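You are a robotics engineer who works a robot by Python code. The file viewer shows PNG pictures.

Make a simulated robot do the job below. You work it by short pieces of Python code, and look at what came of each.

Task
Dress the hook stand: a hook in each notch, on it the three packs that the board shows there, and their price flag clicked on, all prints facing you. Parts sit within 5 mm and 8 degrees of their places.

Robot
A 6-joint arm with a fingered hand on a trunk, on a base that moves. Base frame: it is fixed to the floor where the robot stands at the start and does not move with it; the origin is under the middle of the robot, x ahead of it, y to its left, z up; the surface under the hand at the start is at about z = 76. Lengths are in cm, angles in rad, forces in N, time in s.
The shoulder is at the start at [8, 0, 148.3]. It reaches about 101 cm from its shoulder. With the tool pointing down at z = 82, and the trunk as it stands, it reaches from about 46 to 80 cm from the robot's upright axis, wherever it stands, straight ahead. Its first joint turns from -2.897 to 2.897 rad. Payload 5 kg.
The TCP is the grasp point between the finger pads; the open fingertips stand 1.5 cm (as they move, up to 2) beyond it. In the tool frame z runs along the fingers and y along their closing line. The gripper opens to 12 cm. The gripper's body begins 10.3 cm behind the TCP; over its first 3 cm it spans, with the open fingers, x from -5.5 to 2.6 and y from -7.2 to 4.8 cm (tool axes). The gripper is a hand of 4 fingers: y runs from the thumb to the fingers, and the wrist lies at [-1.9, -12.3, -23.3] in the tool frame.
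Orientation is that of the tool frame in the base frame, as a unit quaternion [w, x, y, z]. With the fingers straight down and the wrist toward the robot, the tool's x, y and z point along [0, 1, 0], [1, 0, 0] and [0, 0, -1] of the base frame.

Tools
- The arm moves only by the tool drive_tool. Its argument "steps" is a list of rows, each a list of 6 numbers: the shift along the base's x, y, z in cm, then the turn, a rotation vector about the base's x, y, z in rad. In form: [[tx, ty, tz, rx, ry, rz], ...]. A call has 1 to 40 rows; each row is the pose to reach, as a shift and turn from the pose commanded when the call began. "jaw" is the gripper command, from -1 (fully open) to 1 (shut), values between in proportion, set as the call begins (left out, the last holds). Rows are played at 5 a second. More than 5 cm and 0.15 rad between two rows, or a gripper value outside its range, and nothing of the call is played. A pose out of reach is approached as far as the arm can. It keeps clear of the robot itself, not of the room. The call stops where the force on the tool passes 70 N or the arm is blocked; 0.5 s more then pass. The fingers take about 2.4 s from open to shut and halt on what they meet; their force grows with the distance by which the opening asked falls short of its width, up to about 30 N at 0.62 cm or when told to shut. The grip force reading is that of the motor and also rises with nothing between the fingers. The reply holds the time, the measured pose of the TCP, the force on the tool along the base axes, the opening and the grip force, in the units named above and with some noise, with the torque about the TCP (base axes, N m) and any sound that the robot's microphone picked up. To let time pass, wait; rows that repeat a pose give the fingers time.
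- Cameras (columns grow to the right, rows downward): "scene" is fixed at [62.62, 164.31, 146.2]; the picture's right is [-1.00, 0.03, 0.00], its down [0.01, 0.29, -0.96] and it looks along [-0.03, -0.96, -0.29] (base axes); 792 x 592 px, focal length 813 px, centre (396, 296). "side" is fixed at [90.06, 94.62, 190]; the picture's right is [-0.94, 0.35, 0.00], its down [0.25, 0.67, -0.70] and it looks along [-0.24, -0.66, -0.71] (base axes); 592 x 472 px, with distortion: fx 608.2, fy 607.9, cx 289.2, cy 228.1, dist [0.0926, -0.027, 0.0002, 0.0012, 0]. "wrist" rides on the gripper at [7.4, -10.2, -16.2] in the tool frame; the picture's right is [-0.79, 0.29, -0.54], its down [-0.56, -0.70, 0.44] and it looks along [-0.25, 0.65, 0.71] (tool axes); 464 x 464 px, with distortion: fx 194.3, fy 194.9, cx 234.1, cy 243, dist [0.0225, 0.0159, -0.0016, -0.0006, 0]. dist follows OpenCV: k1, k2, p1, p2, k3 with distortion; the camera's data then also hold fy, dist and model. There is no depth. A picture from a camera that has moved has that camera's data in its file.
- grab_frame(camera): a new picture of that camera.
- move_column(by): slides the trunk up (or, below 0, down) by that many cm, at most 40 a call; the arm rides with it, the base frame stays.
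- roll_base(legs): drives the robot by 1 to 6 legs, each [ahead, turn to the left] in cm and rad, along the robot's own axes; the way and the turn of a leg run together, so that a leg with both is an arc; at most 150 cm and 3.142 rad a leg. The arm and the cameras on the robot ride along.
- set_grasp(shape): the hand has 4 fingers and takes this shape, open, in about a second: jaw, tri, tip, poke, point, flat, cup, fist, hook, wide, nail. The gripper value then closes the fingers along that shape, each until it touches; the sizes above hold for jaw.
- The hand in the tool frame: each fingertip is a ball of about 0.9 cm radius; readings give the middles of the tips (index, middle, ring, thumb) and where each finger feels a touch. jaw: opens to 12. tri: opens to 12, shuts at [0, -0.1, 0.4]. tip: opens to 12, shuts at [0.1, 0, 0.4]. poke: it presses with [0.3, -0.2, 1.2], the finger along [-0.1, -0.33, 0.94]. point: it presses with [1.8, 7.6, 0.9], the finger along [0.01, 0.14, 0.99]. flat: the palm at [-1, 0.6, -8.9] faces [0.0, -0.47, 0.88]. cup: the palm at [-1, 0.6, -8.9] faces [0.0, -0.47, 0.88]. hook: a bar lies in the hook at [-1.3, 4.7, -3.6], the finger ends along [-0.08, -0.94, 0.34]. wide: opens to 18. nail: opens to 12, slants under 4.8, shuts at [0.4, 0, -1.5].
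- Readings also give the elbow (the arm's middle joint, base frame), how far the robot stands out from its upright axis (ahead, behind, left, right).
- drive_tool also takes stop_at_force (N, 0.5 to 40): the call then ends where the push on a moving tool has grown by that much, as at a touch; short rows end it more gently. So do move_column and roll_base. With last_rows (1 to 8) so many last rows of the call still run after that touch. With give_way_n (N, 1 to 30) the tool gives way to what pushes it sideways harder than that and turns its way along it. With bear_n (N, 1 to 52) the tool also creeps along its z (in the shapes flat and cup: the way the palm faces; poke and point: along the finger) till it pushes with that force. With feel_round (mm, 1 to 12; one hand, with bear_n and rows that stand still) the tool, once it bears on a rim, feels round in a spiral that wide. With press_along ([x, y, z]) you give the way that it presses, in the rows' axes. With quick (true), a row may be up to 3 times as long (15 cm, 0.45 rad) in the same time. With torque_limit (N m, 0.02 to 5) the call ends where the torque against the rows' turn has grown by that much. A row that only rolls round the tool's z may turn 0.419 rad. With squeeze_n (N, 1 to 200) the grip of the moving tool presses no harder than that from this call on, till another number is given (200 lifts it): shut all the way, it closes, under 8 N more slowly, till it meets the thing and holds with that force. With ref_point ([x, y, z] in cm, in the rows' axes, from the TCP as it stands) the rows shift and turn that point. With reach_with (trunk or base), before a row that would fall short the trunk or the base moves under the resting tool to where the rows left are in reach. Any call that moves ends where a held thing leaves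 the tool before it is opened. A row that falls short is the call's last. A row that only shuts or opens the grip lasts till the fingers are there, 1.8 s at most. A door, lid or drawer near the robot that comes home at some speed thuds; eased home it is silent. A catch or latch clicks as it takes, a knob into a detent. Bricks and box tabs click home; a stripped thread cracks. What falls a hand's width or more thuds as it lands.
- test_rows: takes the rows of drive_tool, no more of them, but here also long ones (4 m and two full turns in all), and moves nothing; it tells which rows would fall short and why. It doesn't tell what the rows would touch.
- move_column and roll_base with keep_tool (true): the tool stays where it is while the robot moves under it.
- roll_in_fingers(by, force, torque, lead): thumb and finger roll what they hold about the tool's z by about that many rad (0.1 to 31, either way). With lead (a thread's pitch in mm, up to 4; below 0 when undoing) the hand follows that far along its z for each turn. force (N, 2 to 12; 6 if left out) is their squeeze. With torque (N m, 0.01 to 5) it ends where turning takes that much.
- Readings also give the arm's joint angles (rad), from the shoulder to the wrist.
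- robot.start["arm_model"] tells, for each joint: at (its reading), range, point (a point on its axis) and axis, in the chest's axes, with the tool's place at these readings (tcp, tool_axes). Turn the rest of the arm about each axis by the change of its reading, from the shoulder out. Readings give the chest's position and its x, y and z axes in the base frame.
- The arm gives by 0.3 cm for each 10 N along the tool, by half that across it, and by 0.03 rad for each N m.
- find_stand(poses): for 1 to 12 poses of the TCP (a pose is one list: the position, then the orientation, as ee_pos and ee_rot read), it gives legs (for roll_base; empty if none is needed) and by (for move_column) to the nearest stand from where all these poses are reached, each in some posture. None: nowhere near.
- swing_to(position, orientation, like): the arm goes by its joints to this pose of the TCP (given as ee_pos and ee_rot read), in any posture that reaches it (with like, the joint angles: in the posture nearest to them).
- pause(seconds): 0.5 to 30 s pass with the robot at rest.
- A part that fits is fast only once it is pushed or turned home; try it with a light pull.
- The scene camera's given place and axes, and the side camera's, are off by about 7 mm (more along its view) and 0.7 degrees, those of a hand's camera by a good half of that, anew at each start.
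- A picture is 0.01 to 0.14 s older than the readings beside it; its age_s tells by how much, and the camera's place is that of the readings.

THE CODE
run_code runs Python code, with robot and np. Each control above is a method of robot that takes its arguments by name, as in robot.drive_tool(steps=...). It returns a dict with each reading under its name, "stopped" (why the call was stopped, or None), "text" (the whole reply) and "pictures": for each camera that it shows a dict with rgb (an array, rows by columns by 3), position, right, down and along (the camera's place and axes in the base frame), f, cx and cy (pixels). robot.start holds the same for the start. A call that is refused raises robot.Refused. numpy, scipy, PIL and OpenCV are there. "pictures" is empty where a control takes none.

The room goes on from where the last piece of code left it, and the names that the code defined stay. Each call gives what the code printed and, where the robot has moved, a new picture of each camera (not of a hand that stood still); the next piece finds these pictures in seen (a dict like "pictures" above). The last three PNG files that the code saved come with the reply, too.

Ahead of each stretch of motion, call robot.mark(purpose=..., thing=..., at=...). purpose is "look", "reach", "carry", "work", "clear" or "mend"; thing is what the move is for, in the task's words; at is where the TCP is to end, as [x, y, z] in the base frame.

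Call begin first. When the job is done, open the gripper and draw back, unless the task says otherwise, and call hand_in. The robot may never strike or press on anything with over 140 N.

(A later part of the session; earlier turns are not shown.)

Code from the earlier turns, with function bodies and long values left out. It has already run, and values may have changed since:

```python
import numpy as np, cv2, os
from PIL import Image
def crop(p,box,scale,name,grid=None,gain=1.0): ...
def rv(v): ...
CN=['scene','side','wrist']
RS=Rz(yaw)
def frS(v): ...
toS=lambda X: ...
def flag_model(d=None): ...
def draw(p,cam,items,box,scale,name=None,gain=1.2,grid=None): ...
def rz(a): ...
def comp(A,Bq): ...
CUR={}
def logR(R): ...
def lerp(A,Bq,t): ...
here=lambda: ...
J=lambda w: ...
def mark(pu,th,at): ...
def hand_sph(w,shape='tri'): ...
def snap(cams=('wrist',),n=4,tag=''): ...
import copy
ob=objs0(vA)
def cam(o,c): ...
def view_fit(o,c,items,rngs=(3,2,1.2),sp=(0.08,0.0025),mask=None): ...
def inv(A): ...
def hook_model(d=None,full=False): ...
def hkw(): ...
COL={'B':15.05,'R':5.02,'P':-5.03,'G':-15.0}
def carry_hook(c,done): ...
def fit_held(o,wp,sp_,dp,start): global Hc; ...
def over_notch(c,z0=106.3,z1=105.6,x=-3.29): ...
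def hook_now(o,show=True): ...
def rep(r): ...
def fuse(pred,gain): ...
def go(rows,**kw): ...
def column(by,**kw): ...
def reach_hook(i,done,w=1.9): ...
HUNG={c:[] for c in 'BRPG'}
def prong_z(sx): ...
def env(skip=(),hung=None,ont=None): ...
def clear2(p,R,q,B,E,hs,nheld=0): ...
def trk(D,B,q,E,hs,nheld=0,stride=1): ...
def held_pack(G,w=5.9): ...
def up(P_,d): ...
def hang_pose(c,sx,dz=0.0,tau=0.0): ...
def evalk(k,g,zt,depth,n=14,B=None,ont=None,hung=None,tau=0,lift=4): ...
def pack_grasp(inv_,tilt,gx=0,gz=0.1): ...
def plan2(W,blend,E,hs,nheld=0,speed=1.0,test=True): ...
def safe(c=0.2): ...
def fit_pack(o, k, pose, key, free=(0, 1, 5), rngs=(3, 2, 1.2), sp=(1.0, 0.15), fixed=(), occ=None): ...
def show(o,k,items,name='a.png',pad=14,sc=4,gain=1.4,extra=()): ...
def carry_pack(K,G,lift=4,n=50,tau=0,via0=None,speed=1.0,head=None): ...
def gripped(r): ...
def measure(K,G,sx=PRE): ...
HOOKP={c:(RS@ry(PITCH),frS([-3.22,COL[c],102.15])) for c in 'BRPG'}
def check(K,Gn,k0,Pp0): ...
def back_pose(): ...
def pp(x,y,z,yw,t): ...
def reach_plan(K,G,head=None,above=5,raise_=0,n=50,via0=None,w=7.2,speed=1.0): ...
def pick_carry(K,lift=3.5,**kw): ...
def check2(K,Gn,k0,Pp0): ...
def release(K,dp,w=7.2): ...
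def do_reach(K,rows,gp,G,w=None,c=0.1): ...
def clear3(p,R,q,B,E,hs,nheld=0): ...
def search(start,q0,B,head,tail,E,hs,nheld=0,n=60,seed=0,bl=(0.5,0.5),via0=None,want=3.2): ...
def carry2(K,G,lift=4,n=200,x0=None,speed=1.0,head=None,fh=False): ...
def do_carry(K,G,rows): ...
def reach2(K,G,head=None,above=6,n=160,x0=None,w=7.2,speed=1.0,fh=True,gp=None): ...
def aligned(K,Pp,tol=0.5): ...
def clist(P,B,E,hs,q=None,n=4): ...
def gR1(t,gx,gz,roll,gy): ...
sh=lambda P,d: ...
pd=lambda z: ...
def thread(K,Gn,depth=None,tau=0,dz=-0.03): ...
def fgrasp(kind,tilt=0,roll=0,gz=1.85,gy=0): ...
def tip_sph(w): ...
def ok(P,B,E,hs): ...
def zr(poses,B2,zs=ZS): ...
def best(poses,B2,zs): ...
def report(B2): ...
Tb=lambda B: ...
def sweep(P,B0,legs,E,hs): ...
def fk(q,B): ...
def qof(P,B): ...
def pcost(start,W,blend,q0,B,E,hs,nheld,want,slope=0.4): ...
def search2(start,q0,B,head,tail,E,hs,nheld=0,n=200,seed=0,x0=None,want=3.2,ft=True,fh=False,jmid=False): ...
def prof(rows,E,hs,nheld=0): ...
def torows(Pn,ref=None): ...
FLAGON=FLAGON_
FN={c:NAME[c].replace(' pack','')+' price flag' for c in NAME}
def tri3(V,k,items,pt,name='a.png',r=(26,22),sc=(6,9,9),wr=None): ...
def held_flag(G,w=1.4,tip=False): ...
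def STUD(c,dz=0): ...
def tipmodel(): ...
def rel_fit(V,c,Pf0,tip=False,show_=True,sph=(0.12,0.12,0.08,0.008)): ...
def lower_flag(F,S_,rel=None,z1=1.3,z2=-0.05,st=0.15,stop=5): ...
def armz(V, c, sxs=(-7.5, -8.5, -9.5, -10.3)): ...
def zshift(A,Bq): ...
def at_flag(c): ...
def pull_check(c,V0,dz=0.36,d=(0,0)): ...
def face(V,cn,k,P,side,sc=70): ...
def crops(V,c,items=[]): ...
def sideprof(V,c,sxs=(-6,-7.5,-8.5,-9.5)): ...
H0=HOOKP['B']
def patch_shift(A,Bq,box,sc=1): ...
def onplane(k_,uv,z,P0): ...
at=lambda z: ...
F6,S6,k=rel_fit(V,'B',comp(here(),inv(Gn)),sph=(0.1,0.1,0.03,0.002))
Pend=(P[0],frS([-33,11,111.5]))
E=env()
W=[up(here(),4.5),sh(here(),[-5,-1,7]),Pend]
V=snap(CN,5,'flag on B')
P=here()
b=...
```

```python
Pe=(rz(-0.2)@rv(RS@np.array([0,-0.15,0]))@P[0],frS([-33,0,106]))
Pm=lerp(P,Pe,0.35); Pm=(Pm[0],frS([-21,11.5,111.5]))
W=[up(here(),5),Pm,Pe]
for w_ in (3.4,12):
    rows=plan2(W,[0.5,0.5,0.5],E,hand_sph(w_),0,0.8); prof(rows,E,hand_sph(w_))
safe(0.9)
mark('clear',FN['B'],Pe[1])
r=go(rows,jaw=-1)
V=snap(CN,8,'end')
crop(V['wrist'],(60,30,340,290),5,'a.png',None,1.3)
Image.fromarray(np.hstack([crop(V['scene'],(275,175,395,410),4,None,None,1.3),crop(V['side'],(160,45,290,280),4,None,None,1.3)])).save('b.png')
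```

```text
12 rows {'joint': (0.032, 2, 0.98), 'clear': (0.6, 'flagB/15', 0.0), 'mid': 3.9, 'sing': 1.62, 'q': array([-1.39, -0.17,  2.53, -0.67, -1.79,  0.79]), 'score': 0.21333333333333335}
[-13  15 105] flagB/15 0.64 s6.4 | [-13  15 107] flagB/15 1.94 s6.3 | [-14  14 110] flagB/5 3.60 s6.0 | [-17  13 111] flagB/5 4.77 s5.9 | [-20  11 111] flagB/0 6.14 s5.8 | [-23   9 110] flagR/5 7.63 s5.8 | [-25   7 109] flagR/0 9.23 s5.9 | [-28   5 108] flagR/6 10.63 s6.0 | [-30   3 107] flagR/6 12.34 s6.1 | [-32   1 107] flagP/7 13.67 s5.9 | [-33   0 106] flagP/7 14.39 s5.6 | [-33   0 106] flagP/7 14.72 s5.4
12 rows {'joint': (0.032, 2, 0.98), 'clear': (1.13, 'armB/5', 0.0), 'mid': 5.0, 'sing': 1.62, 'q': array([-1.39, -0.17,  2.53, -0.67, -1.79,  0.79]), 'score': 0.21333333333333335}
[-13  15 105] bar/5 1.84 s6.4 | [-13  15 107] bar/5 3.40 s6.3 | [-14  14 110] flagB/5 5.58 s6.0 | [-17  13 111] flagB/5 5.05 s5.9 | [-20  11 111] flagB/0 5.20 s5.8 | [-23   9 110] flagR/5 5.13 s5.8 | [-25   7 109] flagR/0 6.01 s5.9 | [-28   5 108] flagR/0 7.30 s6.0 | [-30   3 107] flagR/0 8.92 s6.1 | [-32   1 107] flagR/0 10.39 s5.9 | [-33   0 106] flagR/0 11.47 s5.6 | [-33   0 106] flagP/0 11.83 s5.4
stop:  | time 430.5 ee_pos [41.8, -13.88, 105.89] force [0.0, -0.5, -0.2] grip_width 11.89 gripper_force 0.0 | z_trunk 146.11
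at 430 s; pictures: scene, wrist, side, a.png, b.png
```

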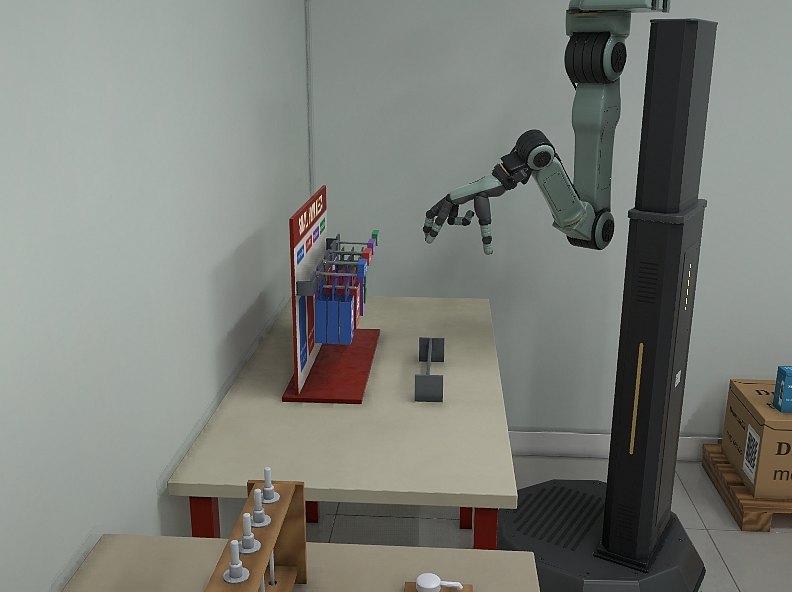

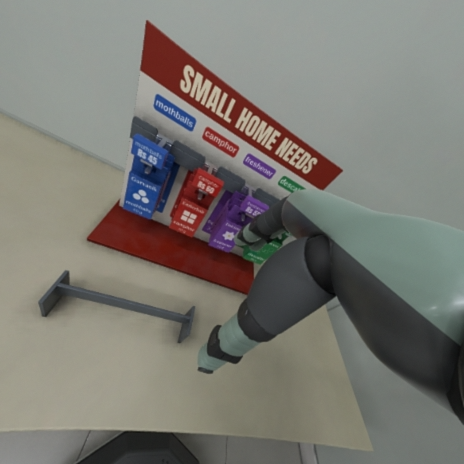

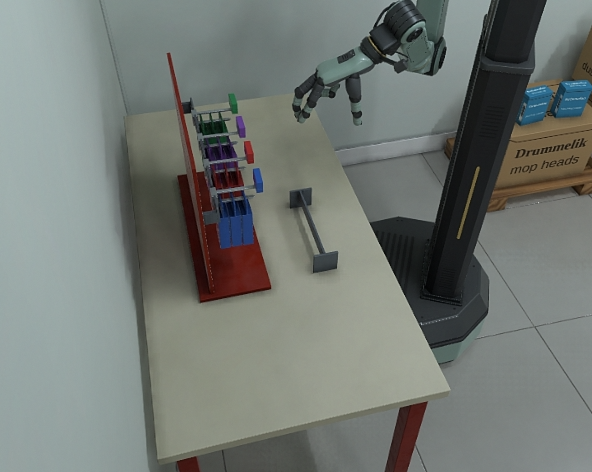

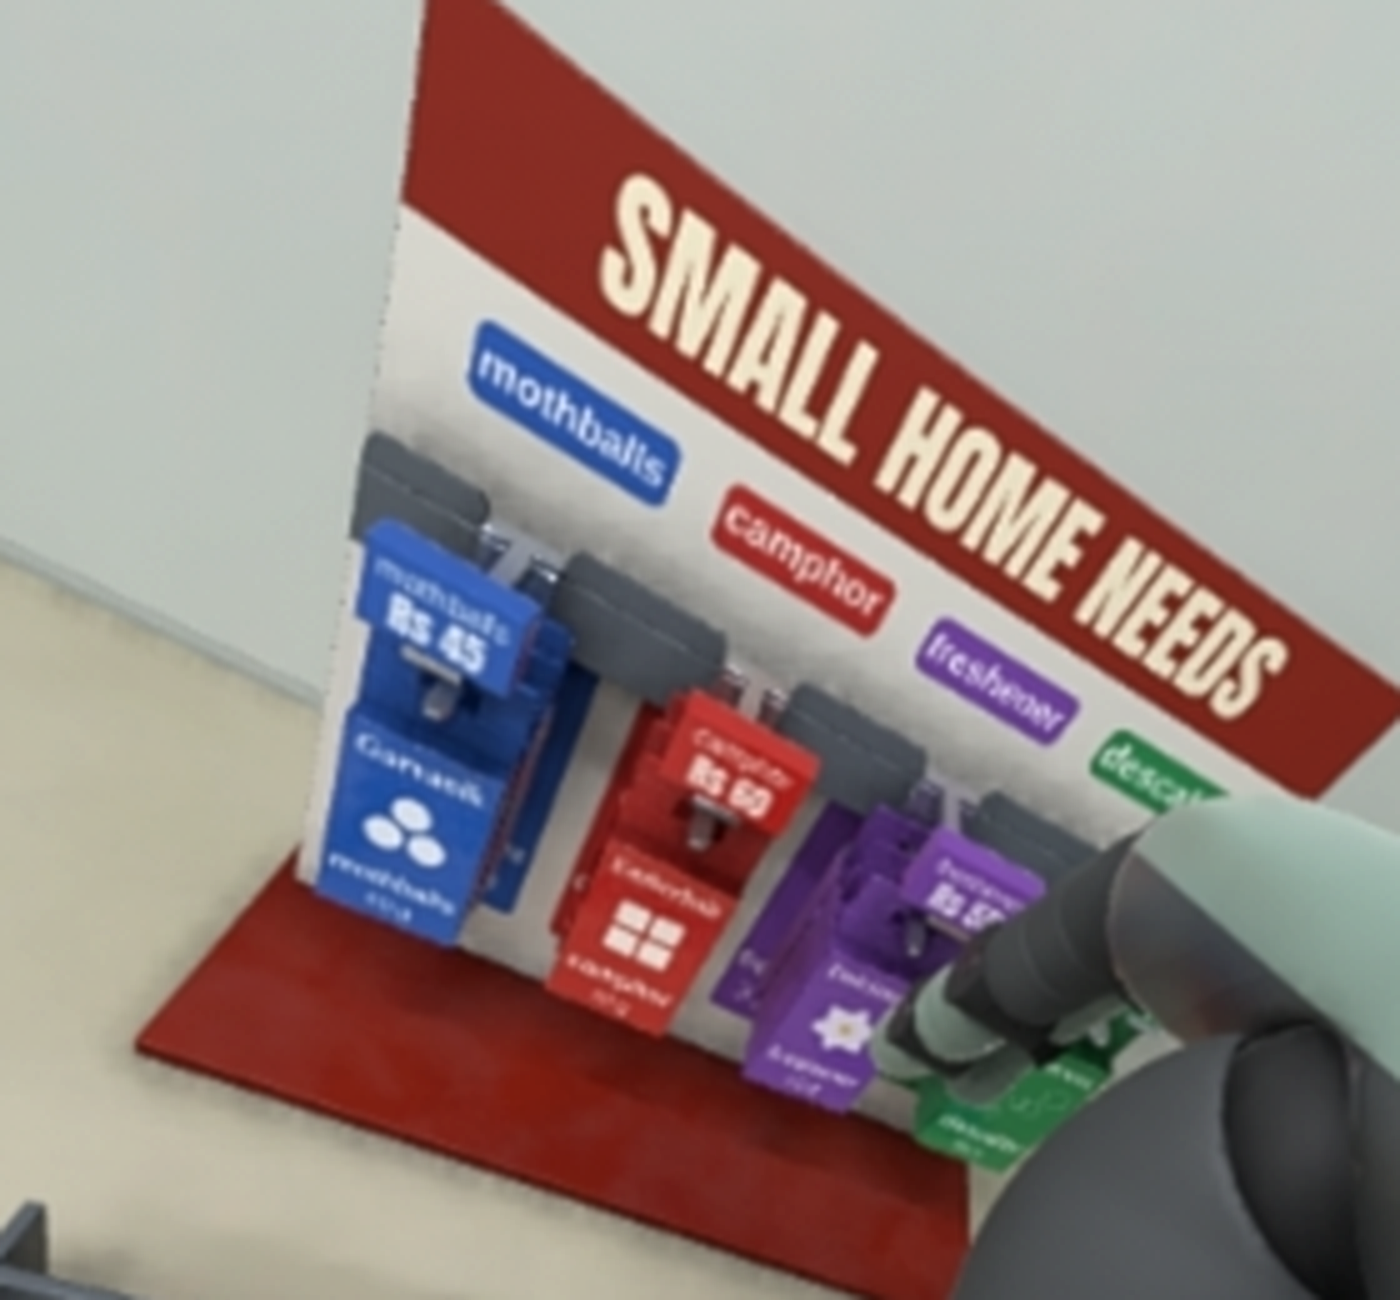

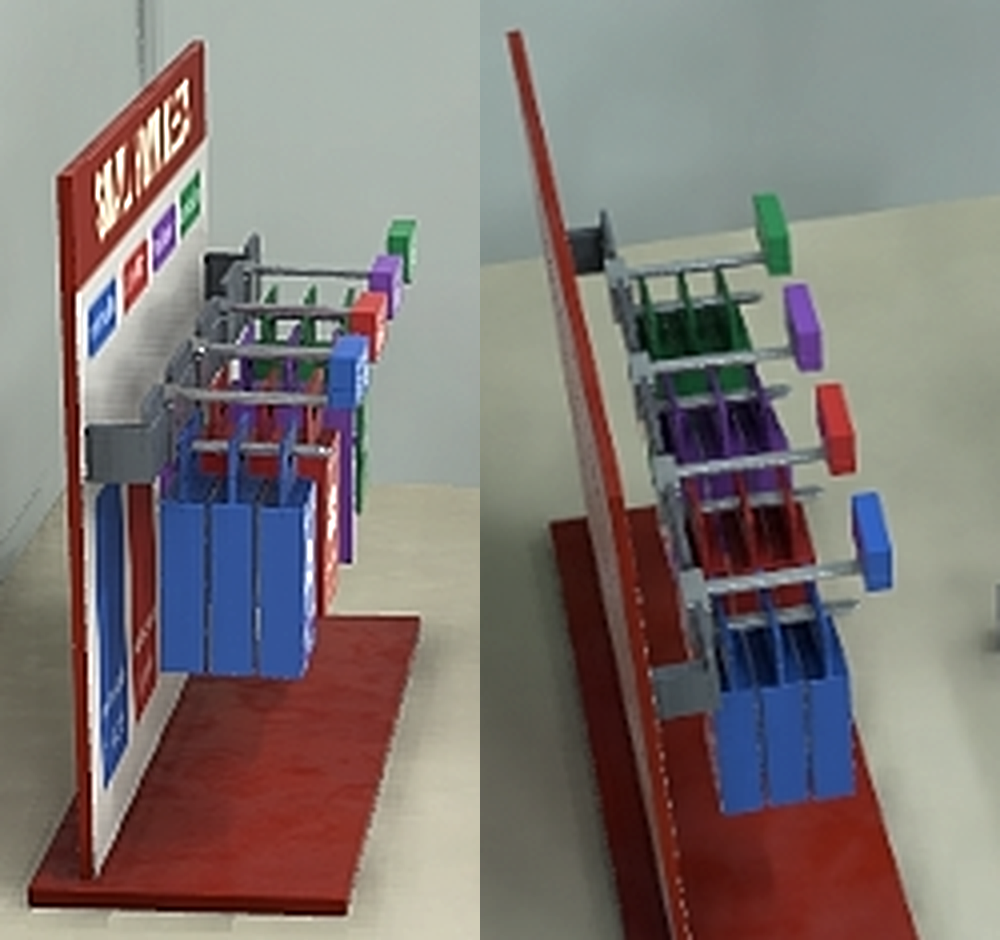

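```python
HOOKP['B']=H0
k=view_fit(V,'wrist',[ob['S']])
items=[]
for cc in 'BRPG':
    Pf_=fit_pack(V,k,STUD(cc),cc,free=range(6),sp=(0.3,0.1),fixed=('scene','side'),rngs=(2,1.5,1.1)); rel=comp(inv(STUD(cc)),Pf_)
    print(cc,'flag off mm',(rel[1]*10).round(1),'deg',np.degrees(logR(rel[0])).round(1),'hook',toS(HOOKP[cc][1]).round(2),np.degrees(logR(RS.T@HOOKP[cc][0])).round(1),HUNG[cc])
    items+=[(flag_model(),*STUD(cc)),(hook_model(None,True),*HOOKP[cc])]
Image.fromarray(np.hstack([draw(V['scene'],cam(V,'scene'),items,(305,222,390,302),10,None,1.3),draw(V['side'],cam(V,'side'),items,(185,88,270,222),6,None,1.3)[:800]])).save('a.png')
```

```text
view [-0.092  0.02   0.021  0.001  0.002 -0.001] med 0.14 221
fit B [ 0.013 -0.058  0.145  0.003 -0.026 -0.045] sd [0.051 0.035 0.026 0.015 0.025 0.016] n [59, 36, 28] med 0.18
B flag off mm [ 0.1 -0.6  1.4] deg [ 0.2 -1.5 -2.6] hook [ -3.22  15.05 102.15] [-0.  -1.4 -0. ] [-4.75, -7.3, -9.85]
fit R [ 0.023 -0.02   0.166 -0.001 -0.037 -0.022] sd [0.064 0.033 0.032 0.015 0.03  0.019] n [62, 15, 25] med 0.11
R flag off mm [ 0.2 -0.2  1.7] deg [-0.1 -2.1 -1.3] hook [ -3.22   5.02 102.15] [-0.  -1.4 -0. ] [-4.75, -7.3, -9.85]
fit P [ 0.04   0.131  0.155 -0.011 -0.039 -0.02 ] sd [0.077 0.057 0.041 0.024 0.034 0.026] n [35, 11, 22] med 0.11
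P flag off mm [0.4 1.3 1.6] deg [-0.7 -2.2 -1.2] hook [ -3.22  -5.03 102.15] [-0.  -1.4 -0. ] [-4.75, -7.3, -9.85]
fit G [-0.05   0.041  0.109  0.006  0.003  0.002] sd [0.115 0.209 0.111 0.034 0.054 0.034] n [0, 8, 19] med 0.06
G flag off mm [-0.5  0.4  1.1] deg [0.3 0.2 0.1] hook [ -3.22 -15.   102.15] [-0.  -1.4 -0. ] [-4.75, -7.3, -9.85]
at 430 s; pictures: a.png
```

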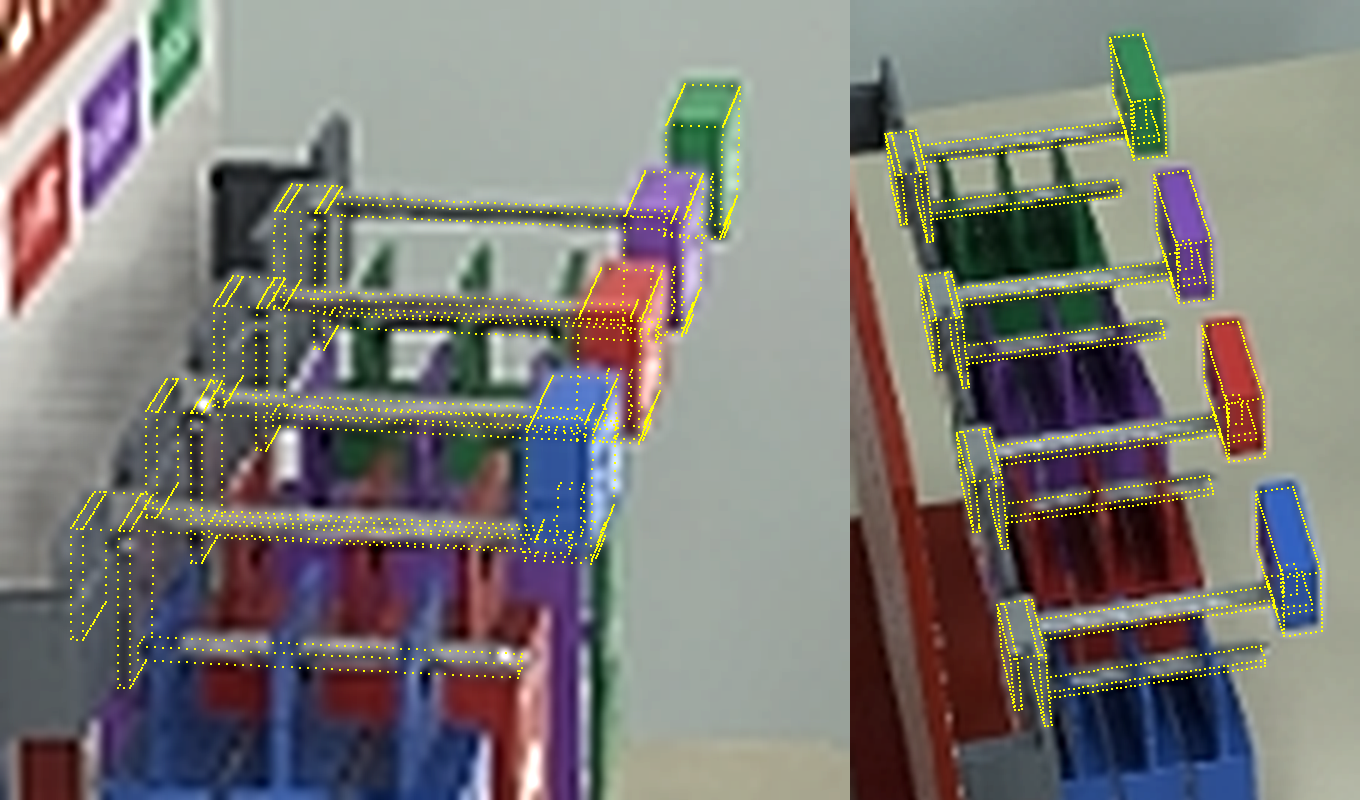

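Request:
hand_in()

```text
Handed in.
```

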